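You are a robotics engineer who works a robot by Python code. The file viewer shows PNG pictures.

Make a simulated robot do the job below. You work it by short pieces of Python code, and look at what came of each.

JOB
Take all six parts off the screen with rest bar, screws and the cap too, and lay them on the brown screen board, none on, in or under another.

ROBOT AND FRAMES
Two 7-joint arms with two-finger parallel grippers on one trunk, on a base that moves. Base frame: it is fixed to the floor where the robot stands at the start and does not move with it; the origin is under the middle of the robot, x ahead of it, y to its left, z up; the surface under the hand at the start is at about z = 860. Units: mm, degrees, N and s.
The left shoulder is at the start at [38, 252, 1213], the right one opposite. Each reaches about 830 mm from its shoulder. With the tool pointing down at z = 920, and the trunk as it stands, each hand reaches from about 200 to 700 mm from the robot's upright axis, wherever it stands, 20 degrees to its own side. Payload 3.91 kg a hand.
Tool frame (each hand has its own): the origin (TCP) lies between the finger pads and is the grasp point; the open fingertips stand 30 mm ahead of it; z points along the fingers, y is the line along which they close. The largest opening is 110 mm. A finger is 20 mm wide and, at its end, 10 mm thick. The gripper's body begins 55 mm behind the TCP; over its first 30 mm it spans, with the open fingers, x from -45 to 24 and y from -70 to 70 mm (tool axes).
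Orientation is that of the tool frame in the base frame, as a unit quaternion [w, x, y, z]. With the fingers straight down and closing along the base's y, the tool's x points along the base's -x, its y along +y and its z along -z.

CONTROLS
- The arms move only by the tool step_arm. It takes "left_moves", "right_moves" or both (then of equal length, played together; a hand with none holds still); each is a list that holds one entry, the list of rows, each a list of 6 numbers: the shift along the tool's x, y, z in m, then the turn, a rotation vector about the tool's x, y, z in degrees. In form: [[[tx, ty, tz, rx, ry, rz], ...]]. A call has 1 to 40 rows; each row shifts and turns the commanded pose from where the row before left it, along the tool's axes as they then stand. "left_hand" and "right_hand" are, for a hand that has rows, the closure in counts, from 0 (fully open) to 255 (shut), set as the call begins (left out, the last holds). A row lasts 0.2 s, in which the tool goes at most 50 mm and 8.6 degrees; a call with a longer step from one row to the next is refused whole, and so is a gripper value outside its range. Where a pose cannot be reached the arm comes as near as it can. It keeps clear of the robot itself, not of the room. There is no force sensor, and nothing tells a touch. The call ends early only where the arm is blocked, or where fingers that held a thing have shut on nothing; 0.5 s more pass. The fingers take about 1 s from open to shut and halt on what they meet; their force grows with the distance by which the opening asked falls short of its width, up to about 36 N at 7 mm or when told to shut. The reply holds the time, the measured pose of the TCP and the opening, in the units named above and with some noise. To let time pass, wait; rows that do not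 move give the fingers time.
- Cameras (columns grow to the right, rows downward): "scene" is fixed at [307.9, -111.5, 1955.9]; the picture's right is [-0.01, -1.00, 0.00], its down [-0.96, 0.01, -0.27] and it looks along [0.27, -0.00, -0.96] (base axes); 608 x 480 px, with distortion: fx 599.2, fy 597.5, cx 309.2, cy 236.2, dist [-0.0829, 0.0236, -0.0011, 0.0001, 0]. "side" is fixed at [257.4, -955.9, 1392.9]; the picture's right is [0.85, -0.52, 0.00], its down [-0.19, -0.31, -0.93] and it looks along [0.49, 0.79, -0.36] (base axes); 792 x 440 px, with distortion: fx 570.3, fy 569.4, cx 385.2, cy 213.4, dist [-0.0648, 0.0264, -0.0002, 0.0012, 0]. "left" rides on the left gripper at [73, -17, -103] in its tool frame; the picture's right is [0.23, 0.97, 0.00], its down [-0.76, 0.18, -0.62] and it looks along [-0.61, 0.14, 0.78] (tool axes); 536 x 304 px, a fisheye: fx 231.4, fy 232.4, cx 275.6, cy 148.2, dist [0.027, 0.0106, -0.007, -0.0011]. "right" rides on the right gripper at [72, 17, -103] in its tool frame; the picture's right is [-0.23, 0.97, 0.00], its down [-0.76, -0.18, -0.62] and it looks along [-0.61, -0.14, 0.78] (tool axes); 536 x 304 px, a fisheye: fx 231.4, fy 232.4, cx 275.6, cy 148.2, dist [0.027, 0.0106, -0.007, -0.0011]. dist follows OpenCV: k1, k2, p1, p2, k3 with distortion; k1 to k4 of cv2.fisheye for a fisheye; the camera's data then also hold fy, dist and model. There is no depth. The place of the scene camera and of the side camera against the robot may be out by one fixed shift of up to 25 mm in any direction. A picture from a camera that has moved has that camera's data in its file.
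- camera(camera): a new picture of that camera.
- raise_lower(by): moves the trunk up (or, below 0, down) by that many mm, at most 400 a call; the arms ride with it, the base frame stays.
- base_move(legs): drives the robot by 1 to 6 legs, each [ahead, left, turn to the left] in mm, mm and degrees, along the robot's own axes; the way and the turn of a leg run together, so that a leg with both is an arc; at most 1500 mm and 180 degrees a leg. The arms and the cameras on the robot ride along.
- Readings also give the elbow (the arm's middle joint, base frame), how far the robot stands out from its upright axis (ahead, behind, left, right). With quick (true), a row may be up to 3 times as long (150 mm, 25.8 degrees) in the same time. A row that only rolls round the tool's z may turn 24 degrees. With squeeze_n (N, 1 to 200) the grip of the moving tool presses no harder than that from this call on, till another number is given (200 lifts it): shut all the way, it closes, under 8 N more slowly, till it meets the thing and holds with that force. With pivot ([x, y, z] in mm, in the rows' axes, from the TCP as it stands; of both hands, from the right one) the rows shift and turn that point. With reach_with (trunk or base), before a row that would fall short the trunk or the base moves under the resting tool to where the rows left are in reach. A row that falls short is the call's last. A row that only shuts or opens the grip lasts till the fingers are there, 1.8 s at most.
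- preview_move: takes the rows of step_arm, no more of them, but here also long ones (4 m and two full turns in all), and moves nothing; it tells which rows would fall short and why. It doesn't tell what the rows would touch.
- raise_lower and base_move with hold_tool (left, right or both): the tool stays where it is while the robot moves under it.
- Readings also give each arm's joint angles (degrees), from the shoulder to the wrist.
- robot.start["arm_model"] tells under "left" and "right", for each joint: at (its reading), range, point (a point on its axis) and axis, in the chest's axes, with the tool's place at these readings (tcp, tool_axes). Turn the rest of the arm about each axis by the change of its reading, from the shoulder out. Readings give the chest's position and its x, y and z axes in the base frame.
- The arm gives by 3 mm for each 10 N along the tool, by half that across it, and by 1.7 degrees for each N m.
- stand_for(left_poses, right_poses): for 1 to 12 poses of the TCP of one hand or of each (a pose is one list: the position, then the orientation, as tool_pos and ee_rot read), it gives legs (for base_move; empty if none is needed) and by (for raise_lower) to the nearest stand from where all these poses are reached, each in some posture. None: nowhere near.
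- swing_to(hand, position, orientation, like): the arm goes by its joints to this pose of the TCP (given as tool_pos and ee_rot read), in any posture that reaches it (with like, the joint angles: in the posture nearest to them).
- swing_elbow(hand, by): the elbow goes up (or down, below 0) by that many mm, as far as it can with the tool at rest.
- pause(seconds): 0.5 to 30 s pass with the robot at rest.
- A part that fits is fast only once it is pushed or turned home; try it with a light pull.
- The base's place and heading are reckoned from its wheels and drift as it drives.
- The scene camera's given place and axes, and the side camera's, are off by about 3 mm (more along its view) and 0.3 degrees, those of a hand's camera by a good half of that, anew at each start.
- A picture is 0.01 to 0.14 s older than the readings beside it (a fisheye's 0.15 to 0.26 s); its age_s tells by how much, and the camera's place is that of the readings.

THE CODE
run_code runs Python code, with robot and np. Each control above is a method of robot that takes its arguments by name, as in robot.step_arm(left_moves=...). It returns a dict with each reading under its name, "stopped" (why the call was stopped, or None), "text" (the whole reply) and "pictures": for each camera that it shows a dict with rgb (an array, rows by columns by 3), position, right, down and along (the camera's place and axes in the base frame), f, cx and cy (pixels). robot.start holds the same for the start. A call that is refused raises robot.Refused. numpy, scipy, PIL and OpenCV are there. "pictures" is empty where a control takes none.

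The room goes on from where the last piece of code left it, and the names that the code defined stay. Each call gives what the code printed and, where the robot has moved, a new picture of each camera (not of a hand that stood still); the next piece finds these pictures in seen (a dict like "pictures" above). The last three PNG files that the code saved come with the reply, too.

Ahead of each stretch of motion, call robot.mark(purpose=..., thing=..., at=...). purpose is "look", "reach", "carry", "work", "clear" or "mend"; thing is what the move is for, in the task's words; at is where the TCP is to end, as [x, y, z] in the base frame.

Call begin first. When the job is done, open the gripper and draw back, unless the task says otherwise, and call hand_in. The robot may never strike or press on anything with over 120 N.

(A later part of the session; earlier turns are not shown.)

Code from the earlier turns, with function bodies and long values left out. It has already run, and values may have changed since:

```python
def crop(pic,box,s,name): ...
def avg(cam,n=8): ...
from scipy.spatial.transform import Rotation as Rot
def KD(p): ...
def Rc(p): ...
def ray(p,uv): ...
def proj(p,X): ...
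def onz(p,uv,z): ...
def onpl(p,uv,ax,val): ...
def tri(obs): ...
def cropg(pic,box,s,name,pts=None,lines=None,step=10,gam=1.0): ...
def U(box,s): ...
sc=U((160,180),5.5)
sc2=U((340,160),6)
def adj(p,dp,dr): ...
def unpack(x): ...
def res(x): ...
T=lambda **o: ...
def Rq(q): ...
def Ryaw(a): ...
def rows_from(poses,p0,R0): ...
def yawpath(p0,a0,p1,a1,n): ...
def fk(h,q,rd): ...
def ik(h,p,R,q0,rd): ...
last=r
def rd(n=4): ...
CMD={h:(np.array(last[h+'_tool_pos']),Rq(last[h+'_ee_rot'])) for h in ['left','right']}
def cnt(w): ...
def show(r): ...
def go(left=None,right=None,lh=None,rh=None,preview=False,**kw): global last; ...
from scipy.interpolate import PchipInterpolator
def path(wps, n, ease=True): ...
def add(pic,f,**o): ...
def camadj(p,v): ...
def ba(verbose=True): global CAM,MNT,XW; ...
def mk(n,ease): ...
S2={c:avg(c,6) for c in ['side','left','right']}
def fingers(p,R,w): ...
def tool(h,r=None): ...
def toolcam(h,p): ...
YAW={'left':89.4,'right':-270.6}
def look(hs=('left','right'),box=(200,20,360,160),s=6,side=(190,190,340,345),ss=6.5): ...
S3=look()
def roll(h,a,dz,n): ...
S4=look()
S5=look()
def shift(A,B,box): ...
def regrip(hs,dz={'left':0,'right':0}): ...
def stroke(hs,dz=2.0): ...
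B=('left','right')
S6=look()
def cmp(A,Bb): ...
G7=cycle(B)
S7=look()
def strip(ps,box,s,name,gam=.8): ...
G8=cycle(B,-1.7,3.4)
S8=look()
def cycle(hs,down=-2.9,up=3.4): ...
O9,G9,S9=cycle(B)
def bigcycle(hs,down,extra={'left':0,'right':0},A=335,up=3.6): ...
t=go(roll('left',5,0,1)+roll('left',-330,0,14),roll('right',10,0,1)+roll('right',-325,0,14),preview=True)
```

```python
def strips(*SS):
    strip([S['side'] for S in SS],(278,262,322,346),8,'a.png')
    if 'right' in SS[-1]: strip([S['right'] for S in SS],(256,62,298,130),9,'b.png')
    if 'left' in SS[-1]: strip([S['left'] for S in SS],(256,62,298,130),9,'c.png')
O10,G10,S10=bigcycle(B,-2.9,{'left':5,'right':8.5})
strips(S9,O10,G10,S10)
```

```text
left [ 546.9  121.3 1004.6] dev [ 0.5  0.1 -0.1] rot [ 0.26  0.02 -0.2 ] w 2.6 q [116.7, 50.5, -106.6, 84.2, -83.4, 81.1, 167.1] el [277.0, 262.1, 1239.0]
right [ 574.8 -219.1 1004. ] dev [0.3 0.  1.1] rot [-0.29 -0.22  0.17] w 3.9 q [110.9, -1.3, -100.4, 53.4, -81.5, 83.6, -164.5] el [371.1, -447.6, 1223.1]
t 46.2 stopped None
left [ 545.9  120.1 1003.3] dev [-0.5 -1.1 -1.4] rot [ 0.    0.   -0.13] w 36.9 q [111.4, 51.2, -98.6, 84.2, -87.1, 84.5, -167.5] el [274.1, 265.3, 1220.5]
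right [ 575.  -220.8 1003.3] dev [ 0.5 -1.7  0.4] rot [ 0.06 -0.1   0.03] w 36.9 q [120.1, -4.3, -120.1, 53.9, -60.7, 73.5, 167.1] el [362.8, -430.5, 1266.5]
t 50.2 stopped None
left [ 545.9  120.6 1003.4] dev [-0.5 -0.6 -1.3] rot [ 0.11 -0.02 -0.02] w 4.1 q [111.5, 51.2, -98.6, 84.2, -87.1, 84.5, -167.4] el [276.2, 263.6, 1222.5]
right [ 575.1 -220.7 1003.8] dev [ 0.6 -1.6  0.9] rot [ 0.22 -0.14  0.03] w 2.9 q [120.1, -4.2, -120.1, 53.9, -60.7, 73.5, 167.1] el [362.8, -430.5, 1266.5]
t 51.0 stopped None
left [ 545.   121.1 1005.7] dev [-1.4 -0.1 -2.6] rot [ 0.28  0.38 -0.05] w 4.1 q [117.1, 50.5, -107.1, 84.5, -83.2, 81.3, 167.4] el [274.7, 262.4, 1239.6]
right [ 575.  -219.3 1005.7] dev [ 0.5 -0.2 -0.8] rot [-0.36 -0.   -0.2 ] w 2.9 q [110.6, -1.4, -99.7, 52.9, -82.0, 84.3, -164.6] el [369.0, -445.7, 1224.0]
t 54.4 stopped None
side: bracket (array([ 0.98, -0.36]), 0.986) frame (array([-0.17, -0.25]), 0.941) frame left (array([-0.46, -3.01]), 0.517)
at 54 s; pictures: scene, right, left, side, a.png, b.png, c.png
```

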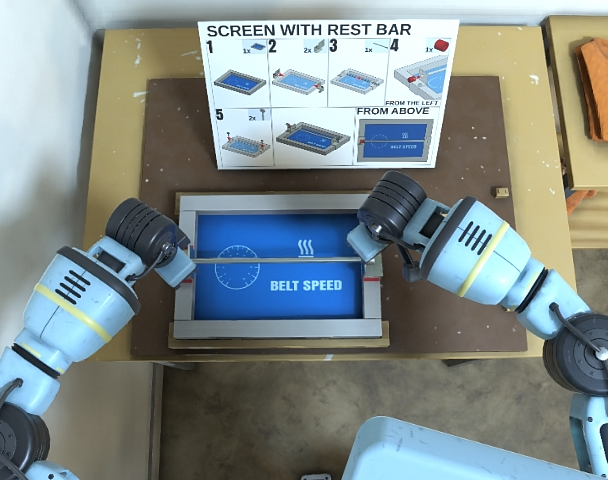

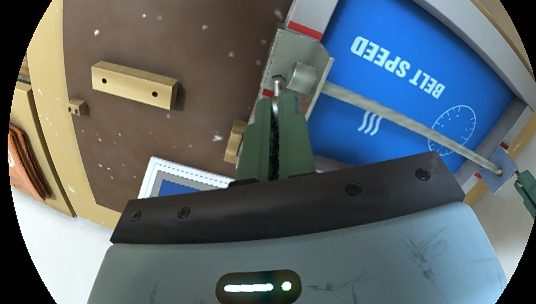

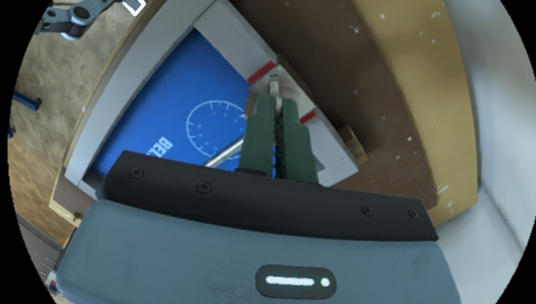

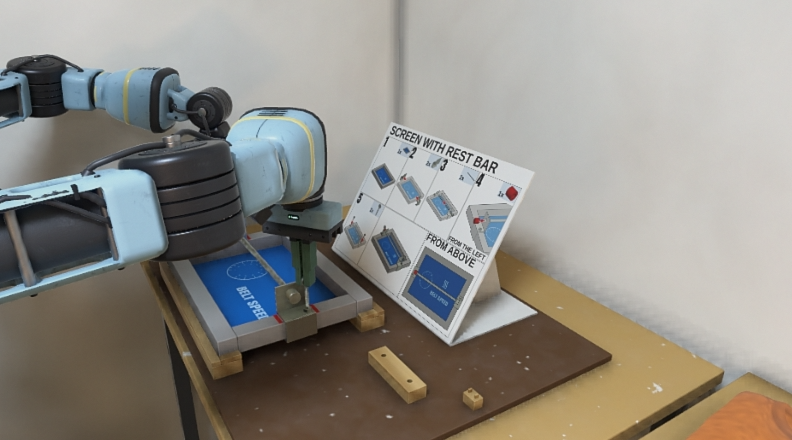

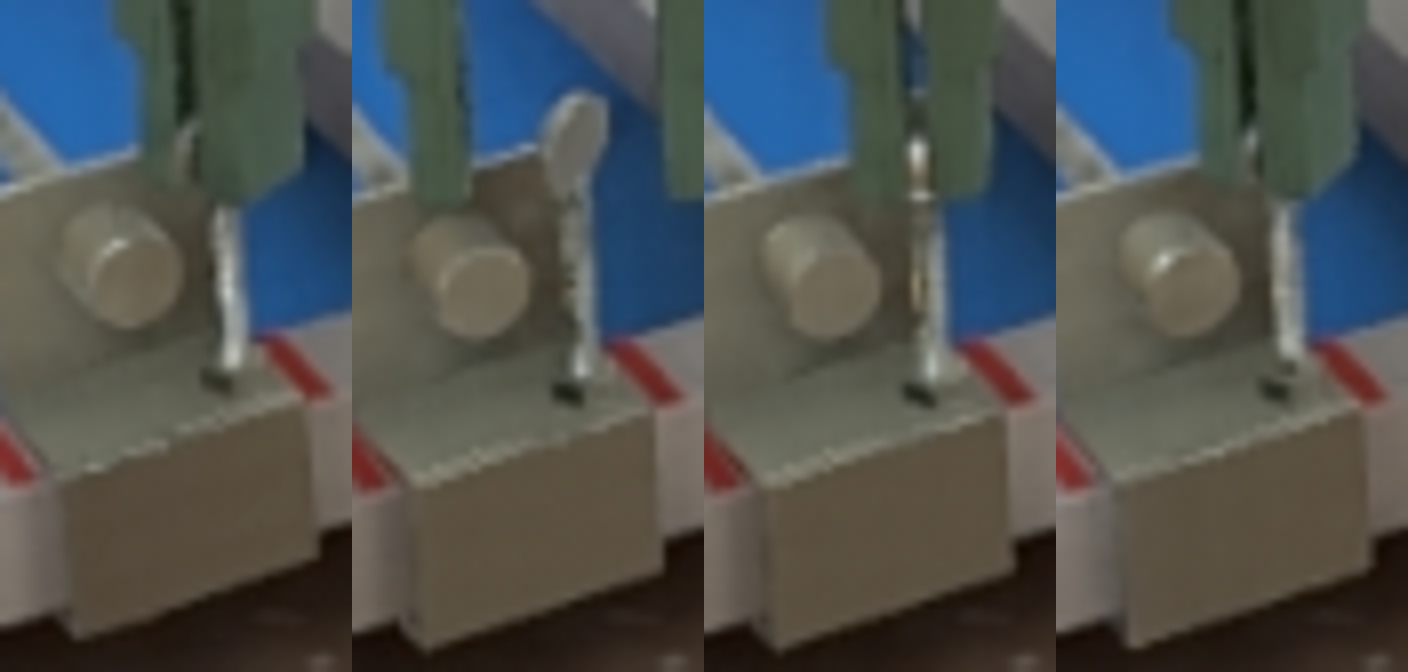

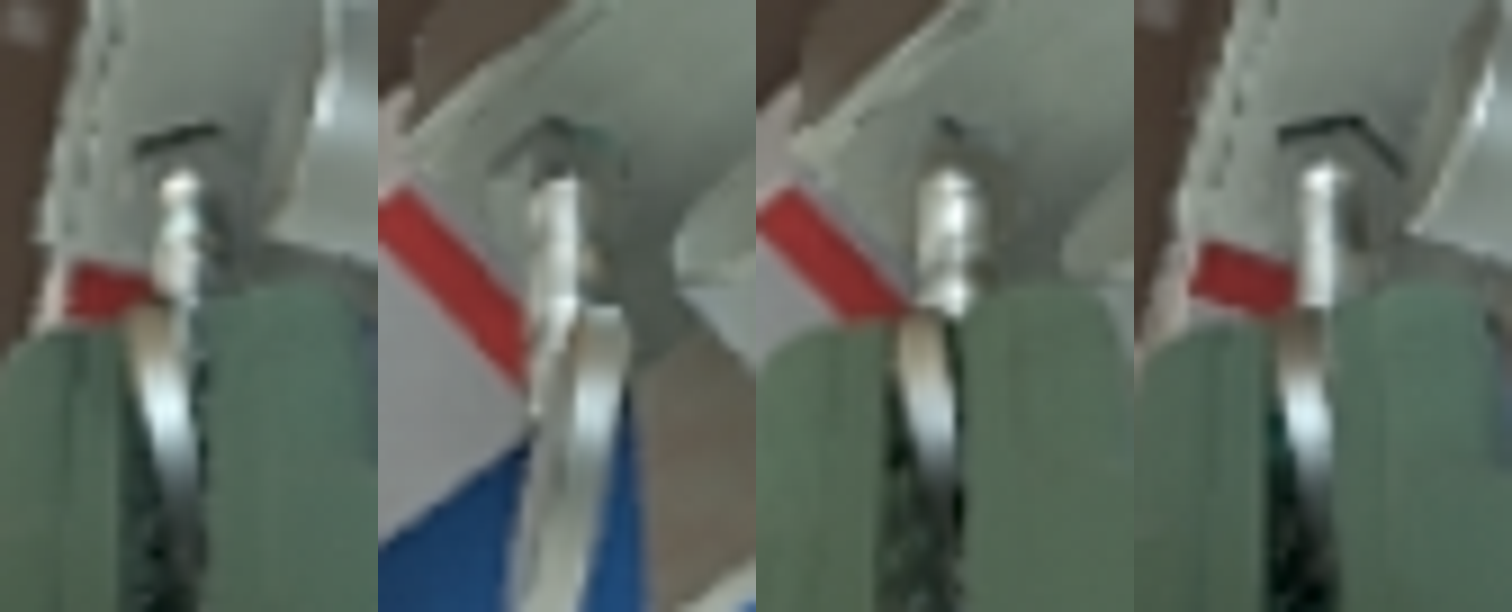

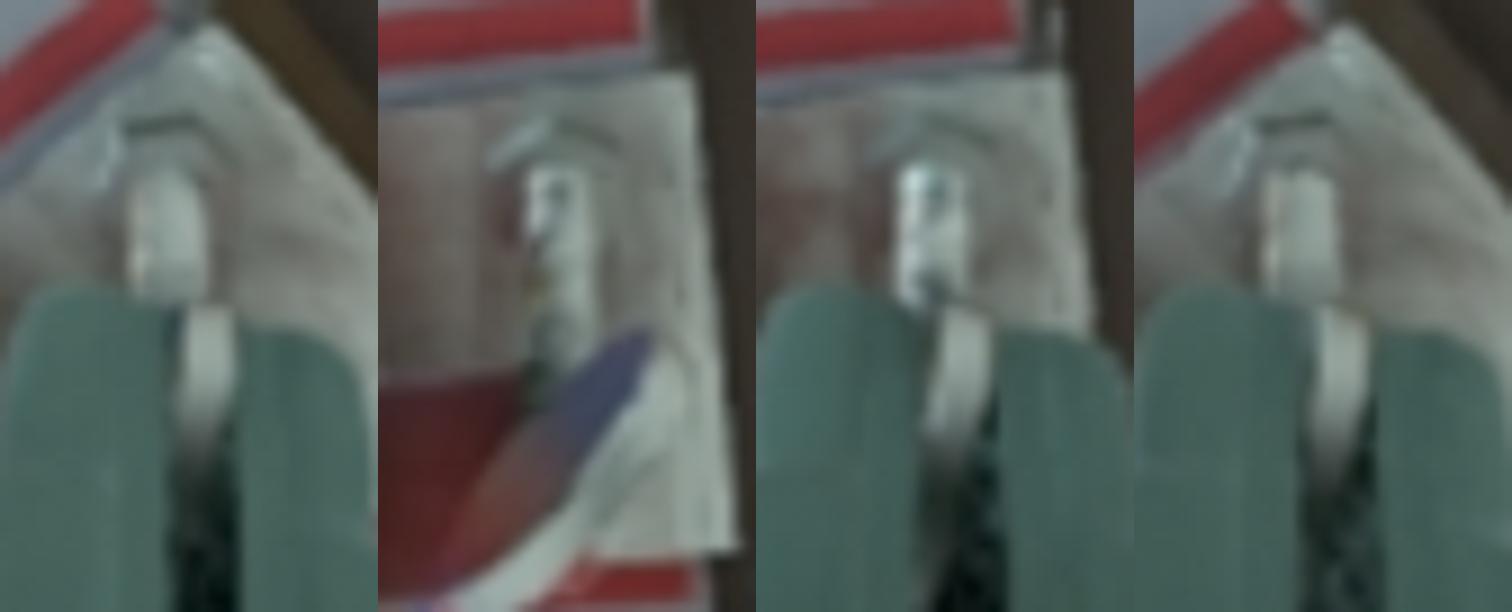

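```python
for n,S in [('S3',S3),('S4',S4),('S5',S5),('S6',S6),('G7',G7),('S7',S7),('G8',G8),('S8',S8),('O9',O9),('G9',G9),('S9',S9),('O10',O10),('G10',G10),('S10',S10)]:
    a=S['side']['rgb'].astype(float)
    red=np.clip(a[...,0]-a[...,1]-25,0,None)
    def cen(b):
        w=red[b[1]:b[3],b[0]:b[2]];yy,xx=np.mgrid[b[1]:b[3],b[0]:b[2]];return np.array([(w*xx).sum(),(w*yy).sum()])/w.sum()
    print(n,'marks',cen((268,310,284,327)),cen((308,300,322,315)),cen((246,230,254,243)),'head',shift(G9['side'],S['side'],(283,286,301,306)),'wrist',shift(G9['side'],S['side'],(282,196,322,214)))
strip([S['side'] for S in (S7,S9,G10,S10)],(278,280,322,346),9,'a.png')
```

```text
S3 marks [277.33 319.32] [314.51 308.81] [248.49 237.82] head (array([-1.08, -0.7 ]), 0.953) wrist (array([ 1.62, -2.53]), 0.506)
S4 marks [277.31 319.1 ] [314.11 308.68] [248.57 237.87] head (array([-1.31, -0.6 ]), 0.941) wrist (array([ 8.5 , -2.07]), 0.47)
S5 marks [277.22 318.76] [314.23 308.49] [248.53 237.  ] head (array([-1.42, -1.21]), 0.934) wrist (array([ 8.88, -2.72]), 0.463)
S6 marks [277.49 318.97] [314.49 308.54] [248.77 237.85] head (array([-1.08, -0.53]), 0.916) wrist (array([ 8.94, -1.39]), 0.488)
G7 marks [277.66 319.11] [314.44 308.55] [248.76 237.88] head (array([-0.95, -0.46]), 0.929) wrist (array([ 0.18, -0.07]), 0.977)
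S7 marks [277.49 318.88] [314.59 308.55] [248.52 237.84] head (array([-1.02, -0.77]), 0.934) wrist (array([10.03, -1.9 ]), 0.468)
G8 marks [277.56 319.07] [314.48 308.54] [248.51 237.79] head (array([-0.67, -0.4 ]), 0.975) wrist (array([-0.41, -0.16]), 0.983)
S8 marks [277.63 317.78] [315.04 307.52] [249. 238.] head (array([-0.75, -1.84]), 0.888) wrist (array([ 7.18, -2.49]), 0.497)
code28:6: RuntimeWarning: invalid value encountered in divide
  w=red[b[1]:b[3],b[0]:b[2]];yy,xx=np.mgrid[b[1]:b[3],b[0]:b[2]];return np.array([(w*xx).sum(),(w*yy).sum()])/w.sum()
O9 marks [277.96 319.18] [314.83 308.59] [nan nan] head (array([-0.22,  0.07]), 0.971) wrist (array([-0.02, -0.68]), 0.973)
G9 marks [277.96 319.08] [314.83 308.61] [249. 238.] head (array([-0.11,  0.02]), 0.995) wrist (array([-0.08,  0.02]), 0.992)
S9 marks [277.64 318.03] [314.58 307.6 ] [249.  237.8] head (array([-0.77, -1.37]), 0.906) wrist (array([ 7.82, -2.29]), 0.484)
O10 marks [277.86 318.84] [314.22 308.13] [249.   237.67] head (array([-1.1 ,  0.68]), 0.93) wrist (array([ 0.17, -1.28]), 0.666)
G10 marks [277.83 318.79] [314.21 308.11] [248.86 237.71] head (array([-1.38, -0.02]), 0.941) wrist (array([ 0.18, -1.56]), 0.673)
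S10 marks [277.54 318.61] [314.49 308.31] [248.19 237.26] head (array([-0.5 , -0.44]), 0.959) wrist (array([12.59, -3.13]), 0.479)
at 54 s; pictures: a.png
```

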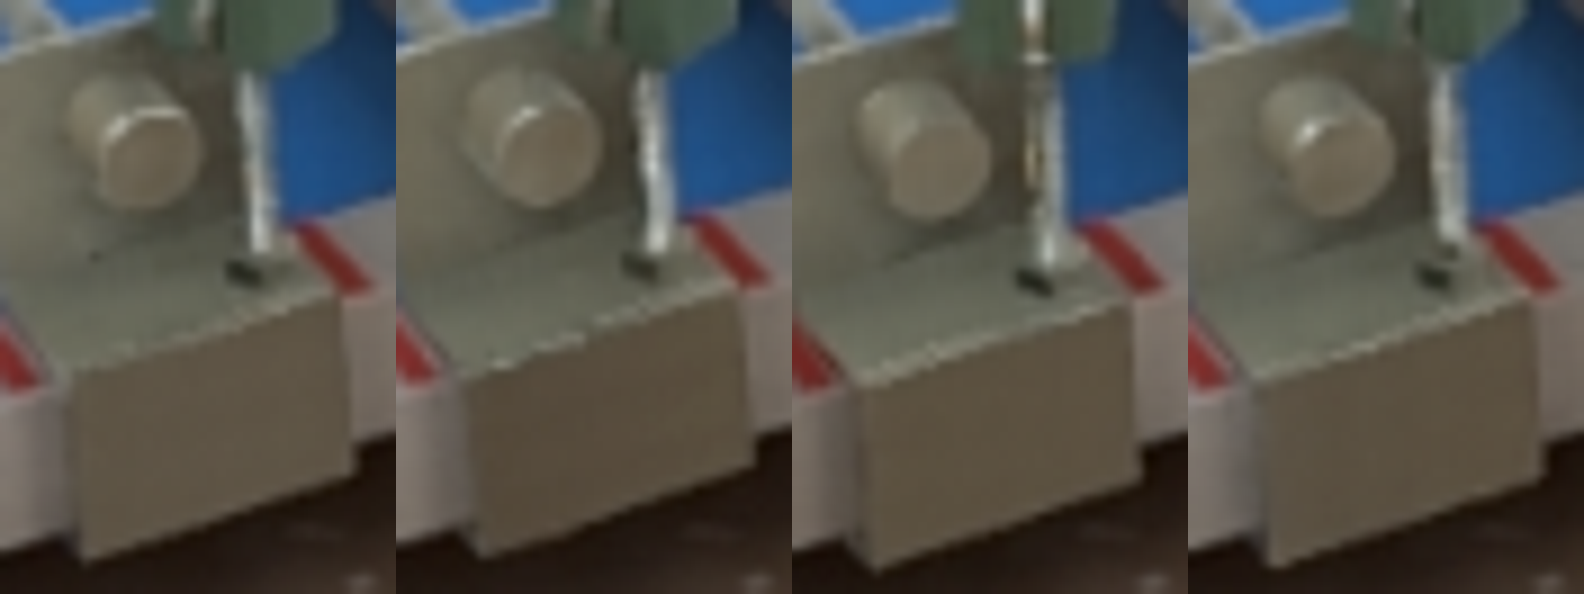

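```python
def marks(S):
    a=S['side']['rgb'].astype(float);red=np.clip(a[...,0]-a[...,1]-15,0,None);o=[]
    for b in [(268,310,284,327),(308,300,322,315),(246,230,254,243)]:
        w=red[b[1]:b[3],b[0]:b[2]];yy,xx=np.mgrid[b[1]:b[3],b[0]:b[2]];o.append(np.array([(w*xx).sum(),(w*yy).sum()])/max(w.sum(),1e-6))
    return np.array(o)
r=go(roll('left',0,2.5,1),roll('right',0,2.5,1))
S11={c:avg(c,5) for c in ['left','right','side']}
print(marks(S11)-marks(S10))
print('left nut',shift(S10['left'],S11['left'],(262,60,296,82)),'right nut',shift(S10['right'],S11['right'],(262,56,320,82)))
strips(G10,S10,S11)
```

```text
left [ 546.5  120.7 1008.7] dev [ 0.1 -0.5 -2.1] rot [ 0.22  0.53 -0.3 ] w 4.1 q [117.3, 50.3, -106.9, 84.0, -82.8, 81.7, 166.8] el [273.4, 261.2, 1239.6]
right [ 575.2 -218.4 1006.7] dev [ 0.7  0.7 -2.3] rot [-0.47 -0.04 -0.23] w 2.9 q [110.8, -1.5, -99.7, 53.0, -82.0, 84.5, -164.3] el [367.9, -444.3, 1223.9]
t 54.9 stopped None
[[ 0.18 -0.01]
 [ 0.27  0.03]
 [-0.07 -0.5 ]]
left nut (array([0.25, 0.04]), 0.947) right nut (array([0.73, 0.59]), 0.881)
at 55 s; pictures: scene, side, a.png, b.png, c.png
```

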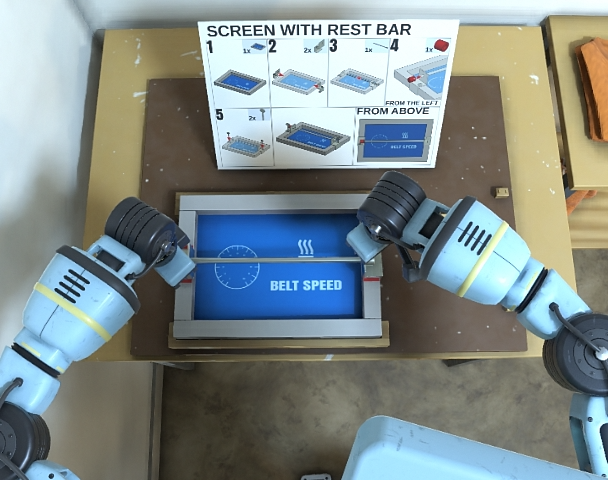

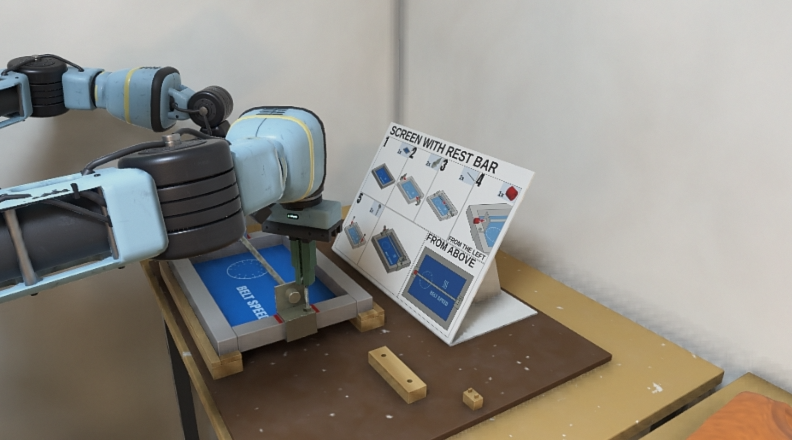

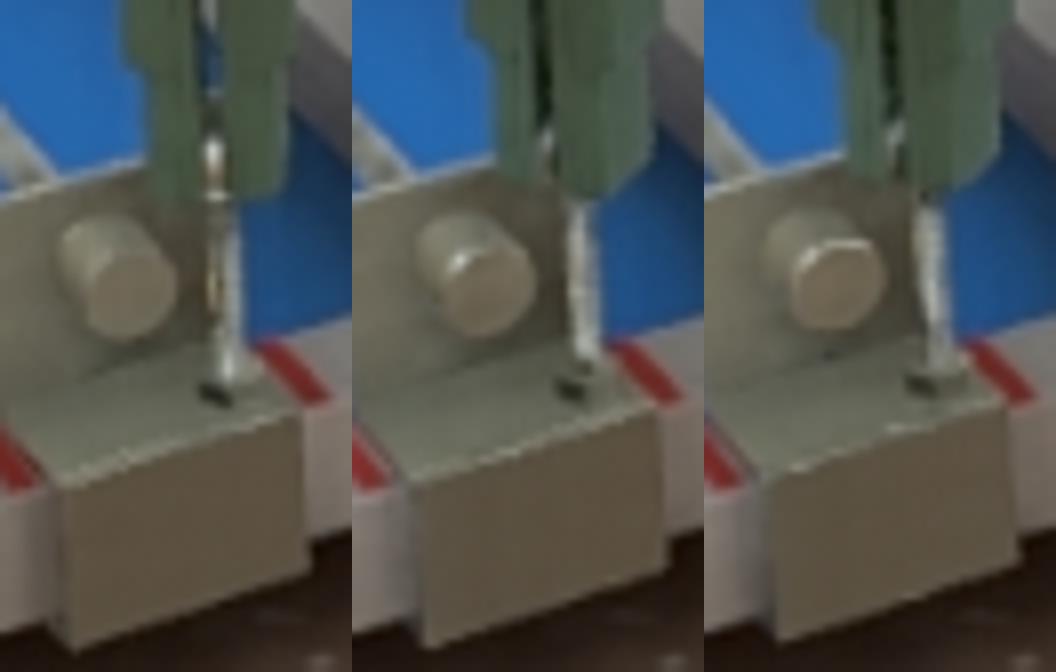

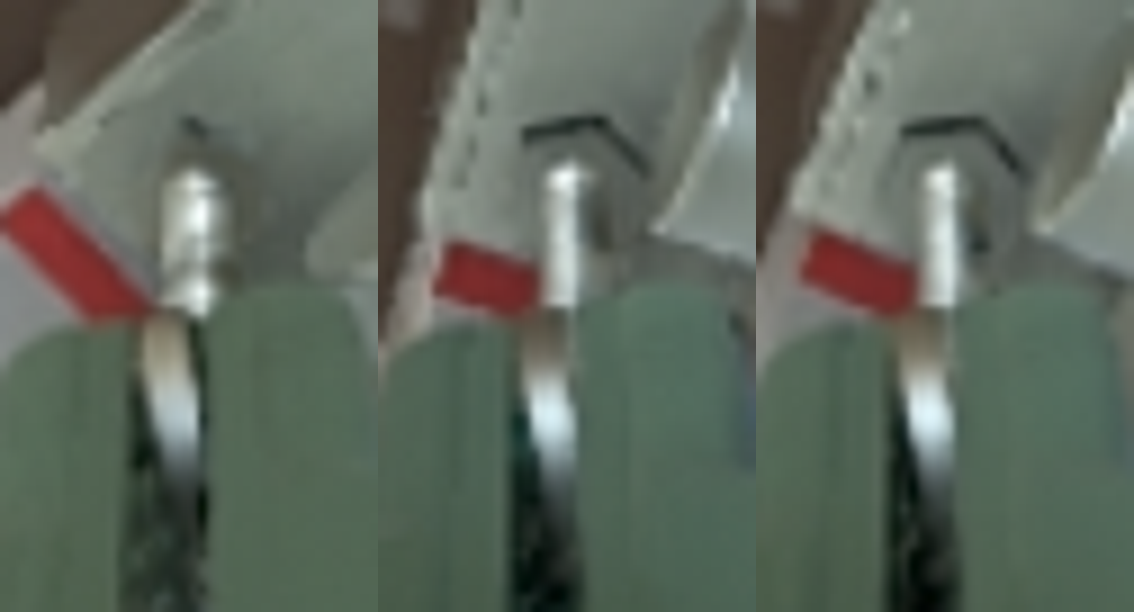

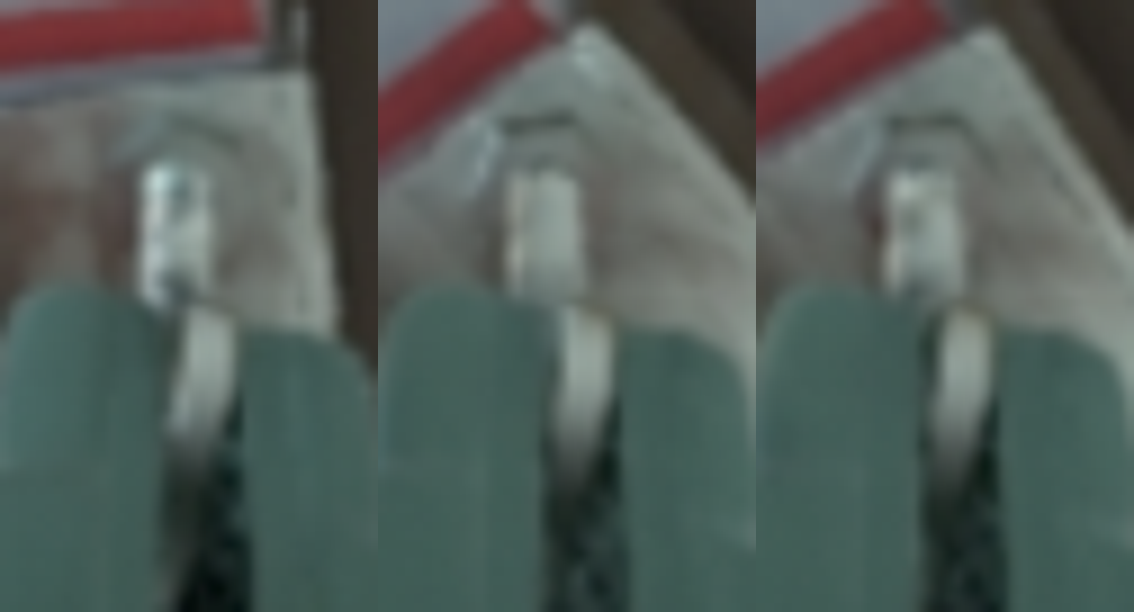

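```python
O12,G12,S12=bigcycle(B,-4.9,up=5.5)
print(marks(S12)-marks(S11))
print('left nut',shift(S11['left'],S12['left'],(262,60,296,82)),'right nut',shift(S11['right'],S12['right'],(262,56,320,82)))
strips(S11,O12,G12,S12)
```

```text
left [ 547.6  120.9 1004.9] dev [ 1.2 -0.3 -1. ] rot [ 0.24  0.27 -0.3 ] w 4.1 q [116.8, 50.0, -107.0, 83.7, -83.1, 81.2, 166.9] el [277.2, 258.5, 1241.4]
right [ 575.9 -219.2 1006.7] dev [ 1.4 -0.1  2.6] rot [-0.36 -0.   -0.2 ] w 2.9 q [110.5, -1.5, -99.7, 52.8, -82.0, 84.3, -164.5] el [368.5, -444.4, 1221.5]
t 55.5 stopped None
left [ 544.6  120.8 1004.7] dev [-1.8 -0.4 -1.2] rot [-0.11  0.02 -0.27] w 36.8 q [112.6, 51.2, -100.6, 84.2, -86.1, 83.6, -167.9] el [275.6, 261.5, 1224.2]
right [ 575.2 -218.5 1003.2] dev [ 0.7  0.6 -0.9] rot [ 0.   -0.   -0.38] w 36.7 q [119.7, -4.9, -120.9, 52.8, -59.9, 73.4, 166.8] el [360.9, -428.7, 1265.6]
t 59.4 stopped None
left [ 545.7  122.5 1005.7] dev [-0.7  1.3 -0.2] rot [ 0.    0.   -0.13] w 2.5 q [112.6, 51.2, -100.6, 84.1, -86.1, 83.7, -167.8] el [272.3, 263.3, 1227.3]
right [ 575.4 -218.8 1003.5] dev [ 0.9  0.3 -0.6] rot [ 0.   -0.   -0.38] w 3.8 q [119.7, -4.9, -120.9, 52.7, -59.9, 73.5, 166.8] el [360.9, -428.7, 1265.6]
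t 60.2 stopped None
left [ 545.3  122.2 1010.4] dev [-1.1  1.  -1. ] rot [-0.04 -0.11  0.06] w 2.5 q [117.5, 50.6, -107.1, 84.3, -82.8, 81.2, 167.2] el [276.3, 261.0, 1245.9]
right [ 574.3 -218.3 1010.8] dev [-0.2  0.8  1.2] rot [ 0.25 -0.03  0.17] w 3.8 q [110.6, -1.0, -98.7, 53.4, -82.2, 84.6, -164.7] el [367.9, -446.5, 1225.0]
t 63.8 stopped None
side: bracket (array([0.01, 0.04]), 0.989) frame (array([-0.09, -0.12]), 0.956) frame left (array([-1.58, -7.55]), 0.525)
[[ 0.07  0.11]
 [-0.37 -0.11]
 [ 1.13 -0.58]]
left nut (array([ 0.13, -2.65]), 0.96) right nut (array([-1.11, -1.26]), 0.895)
at 64 s; pictures: scene, right, side, a.png, b.png, c.png
```

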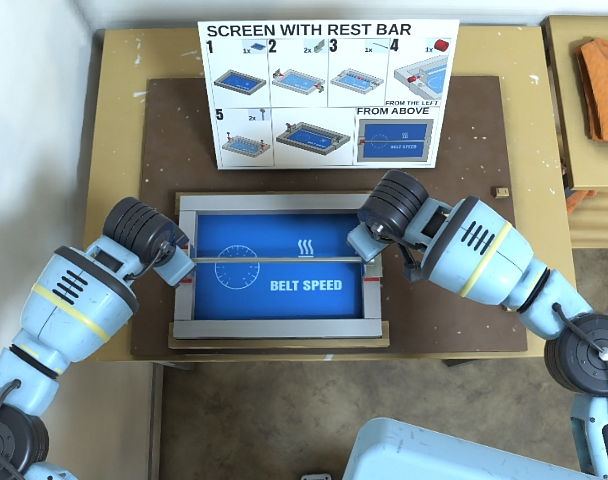

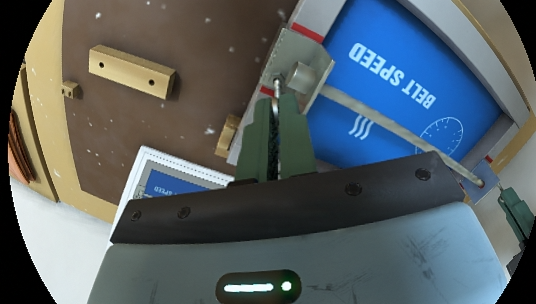

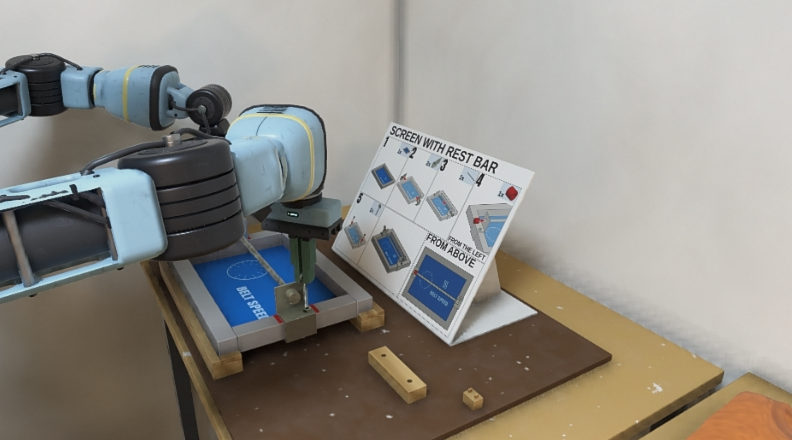

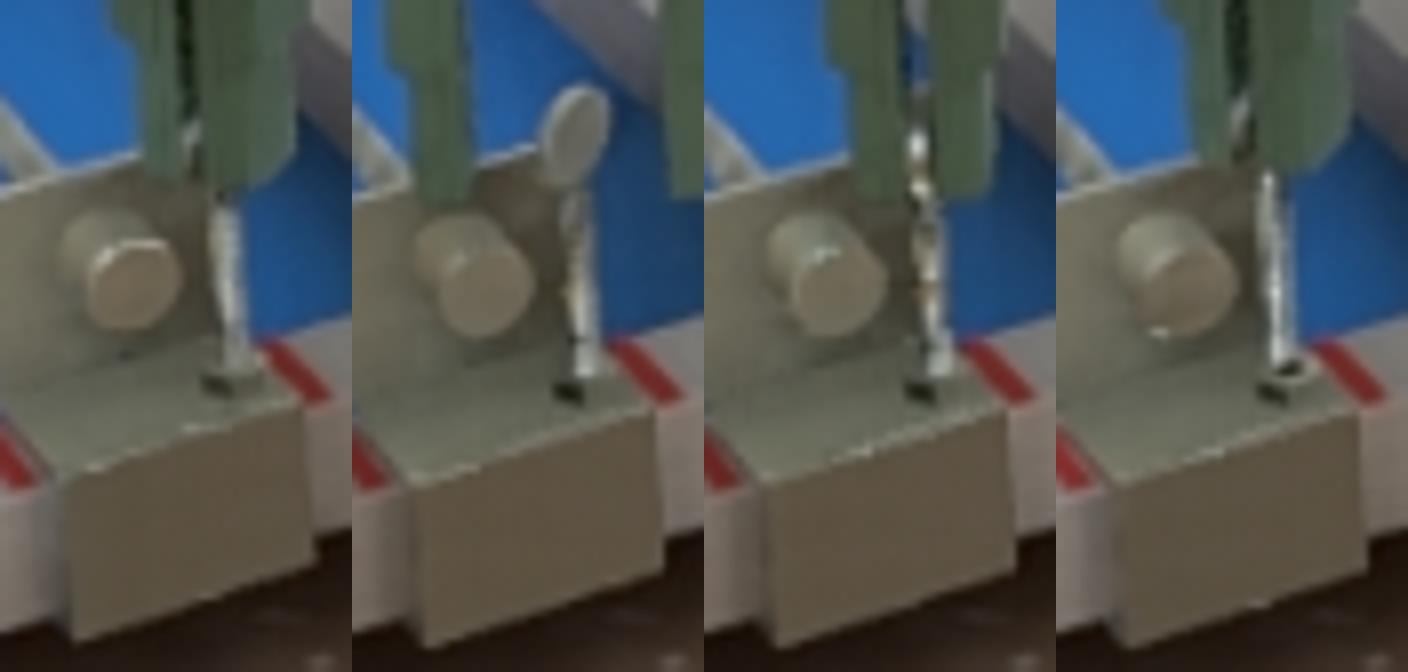

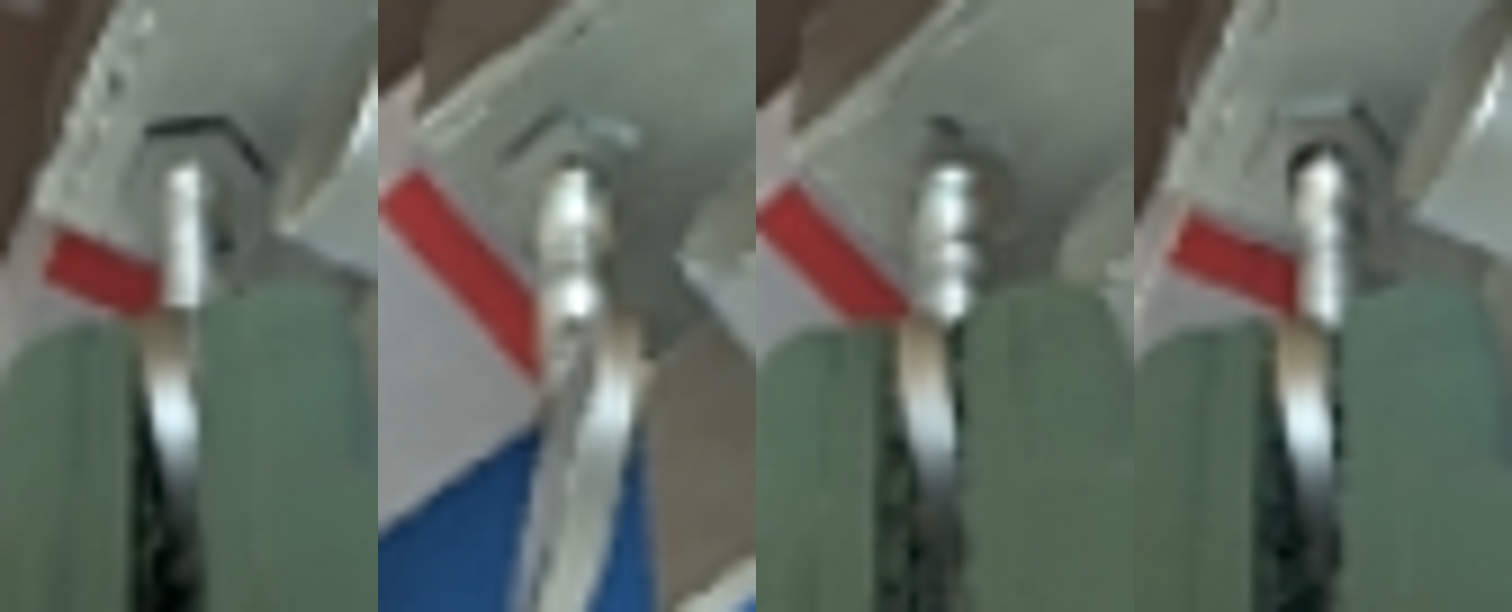

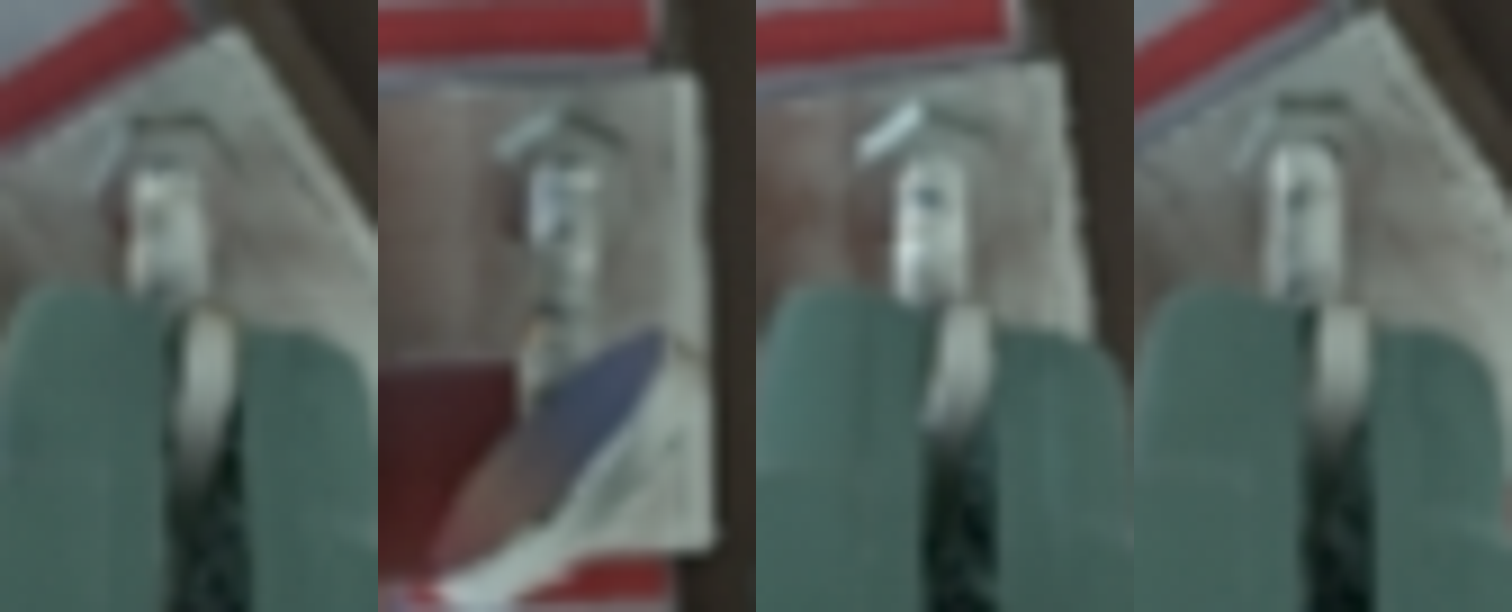

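```python
robot.mark(purpose='carry',thing='screws',at=[676,196,896])
r=go(roll('left',0,9,2),roll('right',0,12,2))
S13={c:avg(c,5) for c in ['left','right','side','scene']}
print(marks(S13)-marks(S12))
strips(S12,S13)
print('board',[onz(CAM['scene'],p,868) for p in [(148,78),(498,76),(129.5,354),(527,350)]])
print('sign',[onz(CAM['scene'],p,868) for p in [(218,169),(434.5,167.5)]])
print('block',[onz(CAM['scene'],sc2(*p),888) for p in [(503,323),(851,320),(857,414),(507,418),(937,168),(1013,215)]])
print('rails',[onz(CAM['scene'],sc(*p),896) for p in [(50,783),(46,922),(1226,60),(1230,185)]],YAW)
```

```text
left [ 546.4  121.9 1019.2] dev [ 0.   0.7 -1.2] rot [-0.04 -0.11 -0.05] w 2.5 q [118.3, 50.6, -106.7, 84.3, -82.4, 82.3, 167.0] el [270.3, 259.4, 1248.0]
right [ 575.5 -219.  1024.5] dev [1.  0.1 2.9] rot [ 0.11  0.04 -0.09] w 3.8 q [111.7, -1.0, -98.1, 53.1, -81.6, 85.7, -164.8] el [364.9, -448.6, 1232.3]
t 64.5 stopped None
[[-0.02  0.  ]
 [ 0.06  0.04]
 [ 0.06 -0.04]]
board [array([970.3 , 218.48, 868.  ]), array([ 959.09, -503.53,  868.  ]), array([409.33, 223.14, 868.  ]), array([ 399.98, -496.21,  868.  ])]
sign [array([764.19,  68.75, 868.  ]), array([ 757.98, -354.23,  868.  ])]
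block [array([ 657.93, -321.1 ,  888.  ]), array([ 656.56, -431.08,  888.  ]), array([ 625.77, -429.89,  888.  ]), array([ 626.94, -320.06,  888.  ]), array([ 706.76, -463.95,  888.  ]), array([ 690.44, -486.7 ,  888.  ])]
rails [array([462.9 , 147.24, 896.  ]), array([418.16, 146.98, 896.  ]), array([ 702.36, -245.61,  896.  ]), array([ 657.42, -244.47,  896.  ])] {'left': 314.4, 'right': 37.89999999999998}
at 65 s; pictures: scene, right, left, side, a.png, b.png, c.png
```

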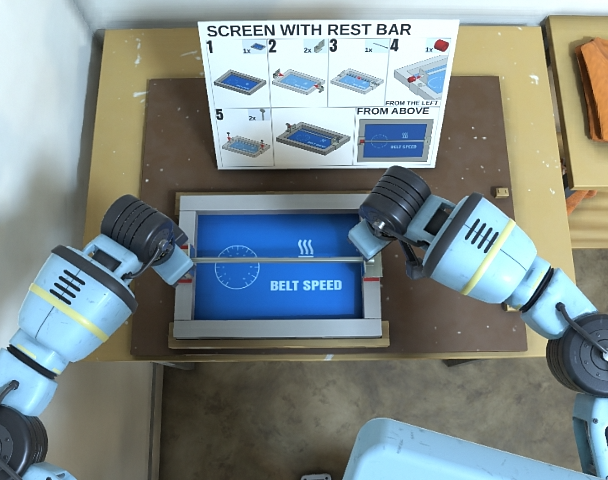

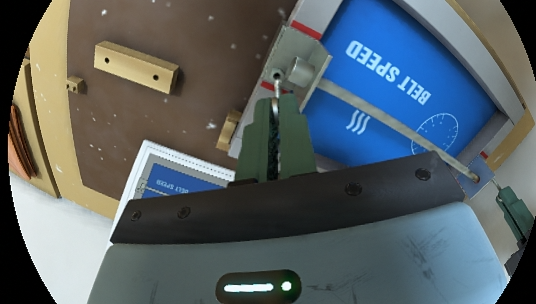

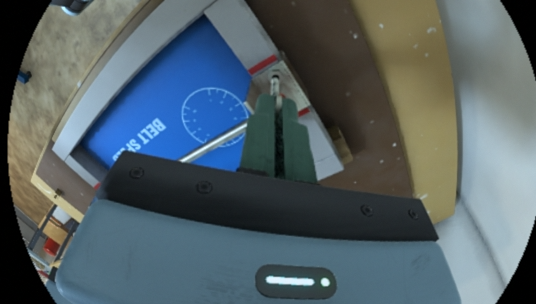

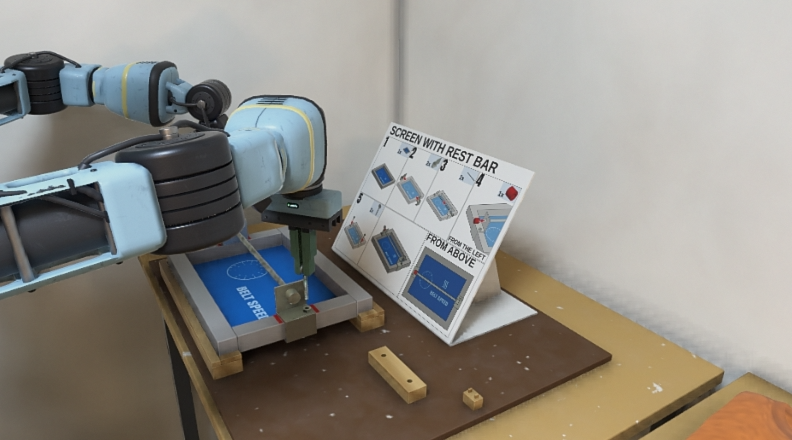

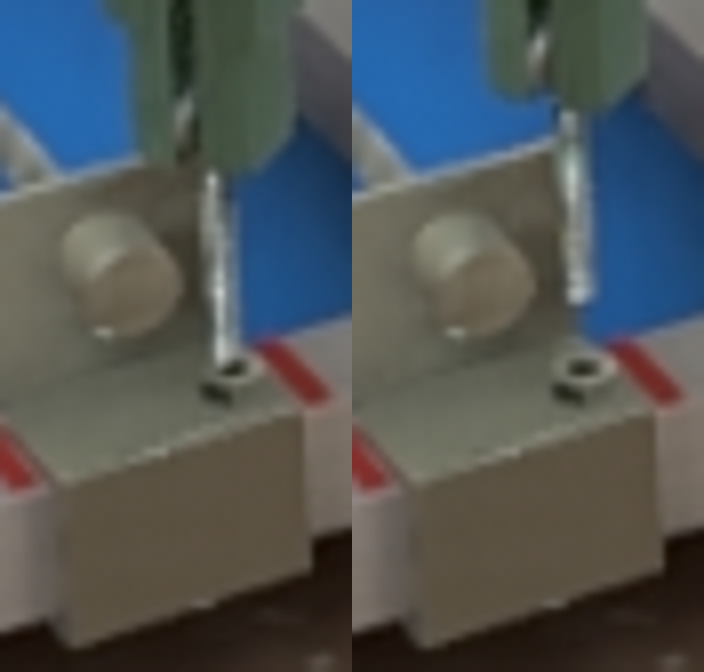

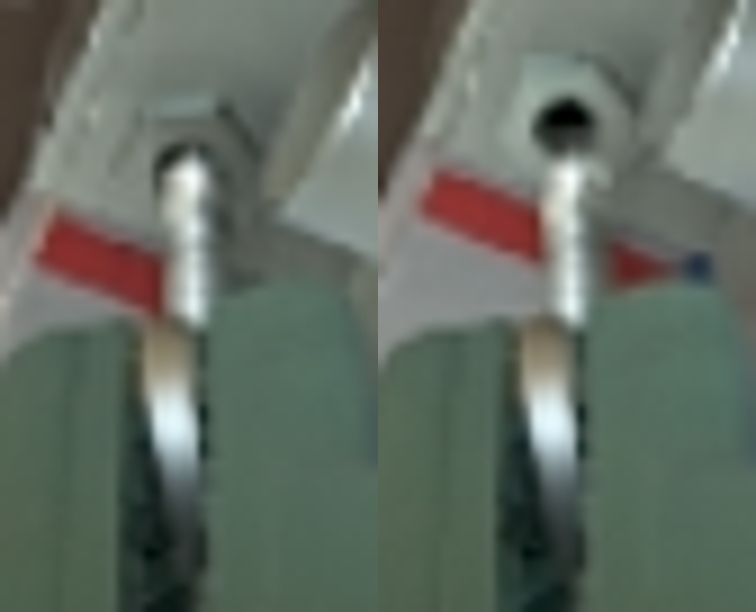

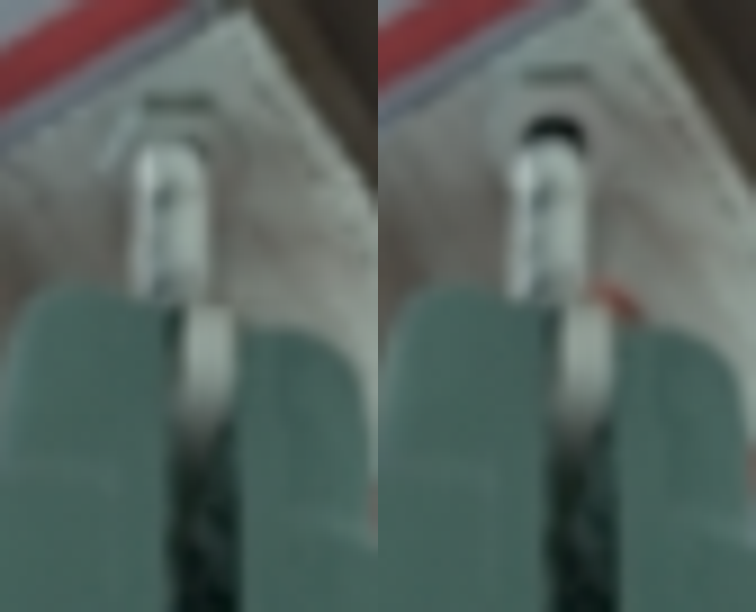

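```python
print('tip',onpl(CAM['side'],(306,299),1,-219))
def boxpts(lo,hi,st=8):
    g=np.meshgrid(*[np.linspace(a,b,max(2,int((b-a)/st)+1)) for a,b in zip(lo,hi)]);return np.stack(g,-1).reshape(-1,3)
def handpts(h,w):
    s=1 if h=='right' else -1
    o={'body':np.r_[boxpts((-45,-70,-85),(24,70,-55)),boxpts((-53,-45,-105),(24,45,-70)),boxpts((-45,-70,-108),(24,70,-85)),boxpts((-48,-48,-240),(48,48,-108),12)],'cam':boxpts((55,s*17-22,-135),(103,s*17+28,-88))}
    o['fing']=np.concatenate([np.r_[boxpts((-10,w/2,0),(10,w/2+11,30),4),boxpts((-11,w/2,-55),(11,w/2+17,0),5)]*[1,k,1] for k in(1,-1)])
    return o
OB={'board':((398,-620,800),(1090,325,868)),'frame':((429,-230,868),(693,132,920)),'rail1':((414,-246,868),(463,147,900)),'rail2':((657,-246,868),(707,147,900)),
'brL':((535,98,885),(589,136,927)),'upL':((535,98,920),(589,103,969)),'cap':((552,100,942),(571,124,962)),'brR':((532,-234,885),(585,-196,927)),'upR':((532,-200,920),(585,-196,969)),'head':((548,-219,942),(567,-199,962)),
'block':((625,-432,868),(658,-320,888)),'block2':((690,-488,868),(707,-463,893)),'wall':((-500,372,0),(1200,500,2000))}
for i in range(14): OB['sign%d'%i]=((757+i*11.3,-356,868+i*20),(930,70,888+i*20))
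def dist(P,b):
    lo,hi=np.array(b[0]),np.array(b[1]);q=np.maximum(lo-P,P-hi);return (np.linalg.norm(np.maximum(q,0),axis=1)+np.minimum(q.max(1),0)).min()
def check(h,ps,w,extra=None,lim=15):
    H=handpts(h,w)
    if extra is not None:H['held']=extra
    best={}
    for i,(p,R) in enumerate(ps):
        for k,v in H.items():
            P=R.apply(v)+p
            for n,b in OB.items():
                d=dist(P,b)
                if d<best.get((k,n),(lim,))[0]:best[(k,n)]=(round(float(d),1),i)
    print(h,best)
    q=np.array(last[h+'_joint angles']);els=[]
    for p,R in ps: q,e,el=ik(h,p,R,q,last);els.append(np.r_[el,e])
    els=np.array(els);print(' elbow y',els[:,1].min().round(),els[:,1].max().round(),'z min',els[:,2].min().round(),'err',els[:,3].max().round(1),'q',q)
    rr_=np.array(rows_from(ps,*CMD[h]));print(' max step',np.linalg.norm(rr_[:,:3],axis=1).max()*1000,np.linalg.norm(rr_[:,3:],axis=1).max())
def Rt(psi,tilt,az): return Rot.from_rotvec(np.radians(-tilt)*np.array([-np.sin(np.radians(az)),np.cos(np.radians(az)),0]))*Ryaw(psi)
def tpath(ts,W,n,az=0):
    f=PchipInterpolator(ts,np.array(W,float));return [(v[:3],Rt(v[3],v[4] if len(v)>4 else 0,az)) for v in f(np.linspace(0,1,n+1)[1:])]
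TL=58
def tcp_for(tip,az): return np.array(tip,float)-Rt(180+az,TL,az).apply([0,0,30])
finL=np.array([702,187,868+12.]);finR=np.array([560,-455,868+12.]);azL,azR=-20,0
dL=np.array([np.cos(np.radians(azL)),np.sin(np.radians(azL)),0]);dR=np.array([1.,0,0])
hovL=tcp_for(finL+8*dL+[0,0,28],azL);hovR=tcp_for(finR+8*dR+[0,0,27],azR);print(hovL,hovR)
n=28
Lp=tpath([0,.2,.65,1],[[*CMD['left'][0],314.4,0],[553,150,1040,285,3],[645,192,990,198,40],[*hovL,160,TL]],n,azL)
Rp=tpath([0,.15,.65,1],[[*CMD['right'][0],37.9,0],[574,-250,1045,6,3],[555,-415,1000,-104,38],[*hovR,-180,TL]],n,azR)
scr=boxpts((-3,-3,30),(3,3,84),4)
check('left',Lp,4,scr);check('right',Rp,4,scr)
for h,f,az in[('left',finL,azL),('right',finR,azR)]: check(h,[(tcp_for(f,az),Rt(180+az,TL,az))],40)
t=go(Lp,Rp,preview=True)
```

```text
tip [ 575.28 -219.    943.98]
[685.61 192.97 923.9 ] [ 542.56 -455.    922.9 ]
left {('held', 'brL'): (15.0, 0), ('held', 'cap'): (2.6, 0), ('body', 'brL'): (13.5, 26), ('held', 'board'): (8.8, 27)}
 elbow y 264.0 298.0 z min 1121.0 err 0.0 q [ 81.9   54.1  -81.33  64.71 -71.52  16.5  -30.59]
 max step 11.130716760464214 8.472679439207834
right {('held', 'head'): (6.8, 0), ('held', 'board'): (7.8, 27)}
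 elbow y -716.0 -456.0 z min 1130.0 err 27.8 q [ 125.26   28.   -147.    114.31 -164.     59.72  130.28]
 max step 14.583958192743152 8.464092471671211
left {('body', 'frame'): (14.6, 0), ('fing', 'board'): (3.5, 0), ('fing', 'rail2'): (9.1, 0)}
 elbow y 267.0 267.0 z min 1162.0 err 0.0 q [  98.39   51.34 -117.71   62.92 -160.07   -8.56   76.42]
 max step 195.94472409585143 157.6541615814849
right {('fing', 'board'): (3.5, 0)}
 elbow y -402.0 -402.0 z min 1338.0 err 228.7 q [ 134.9   -10.95 -147.    134.45 -137.82   87.8  -172.  ]
 max step 270.2688065144234 146.9986609582322
right hand would fall short: row 26, 27, 28 (row 26: joint 5 at its end (1 is at the shoulder); short by 4.0 mm and 3.0 degrees; another posture of the arm reaches the last pose; with reach_with the robot looks for a place from which the rows are in reach)
at 65 s; pictures: scene, side
```

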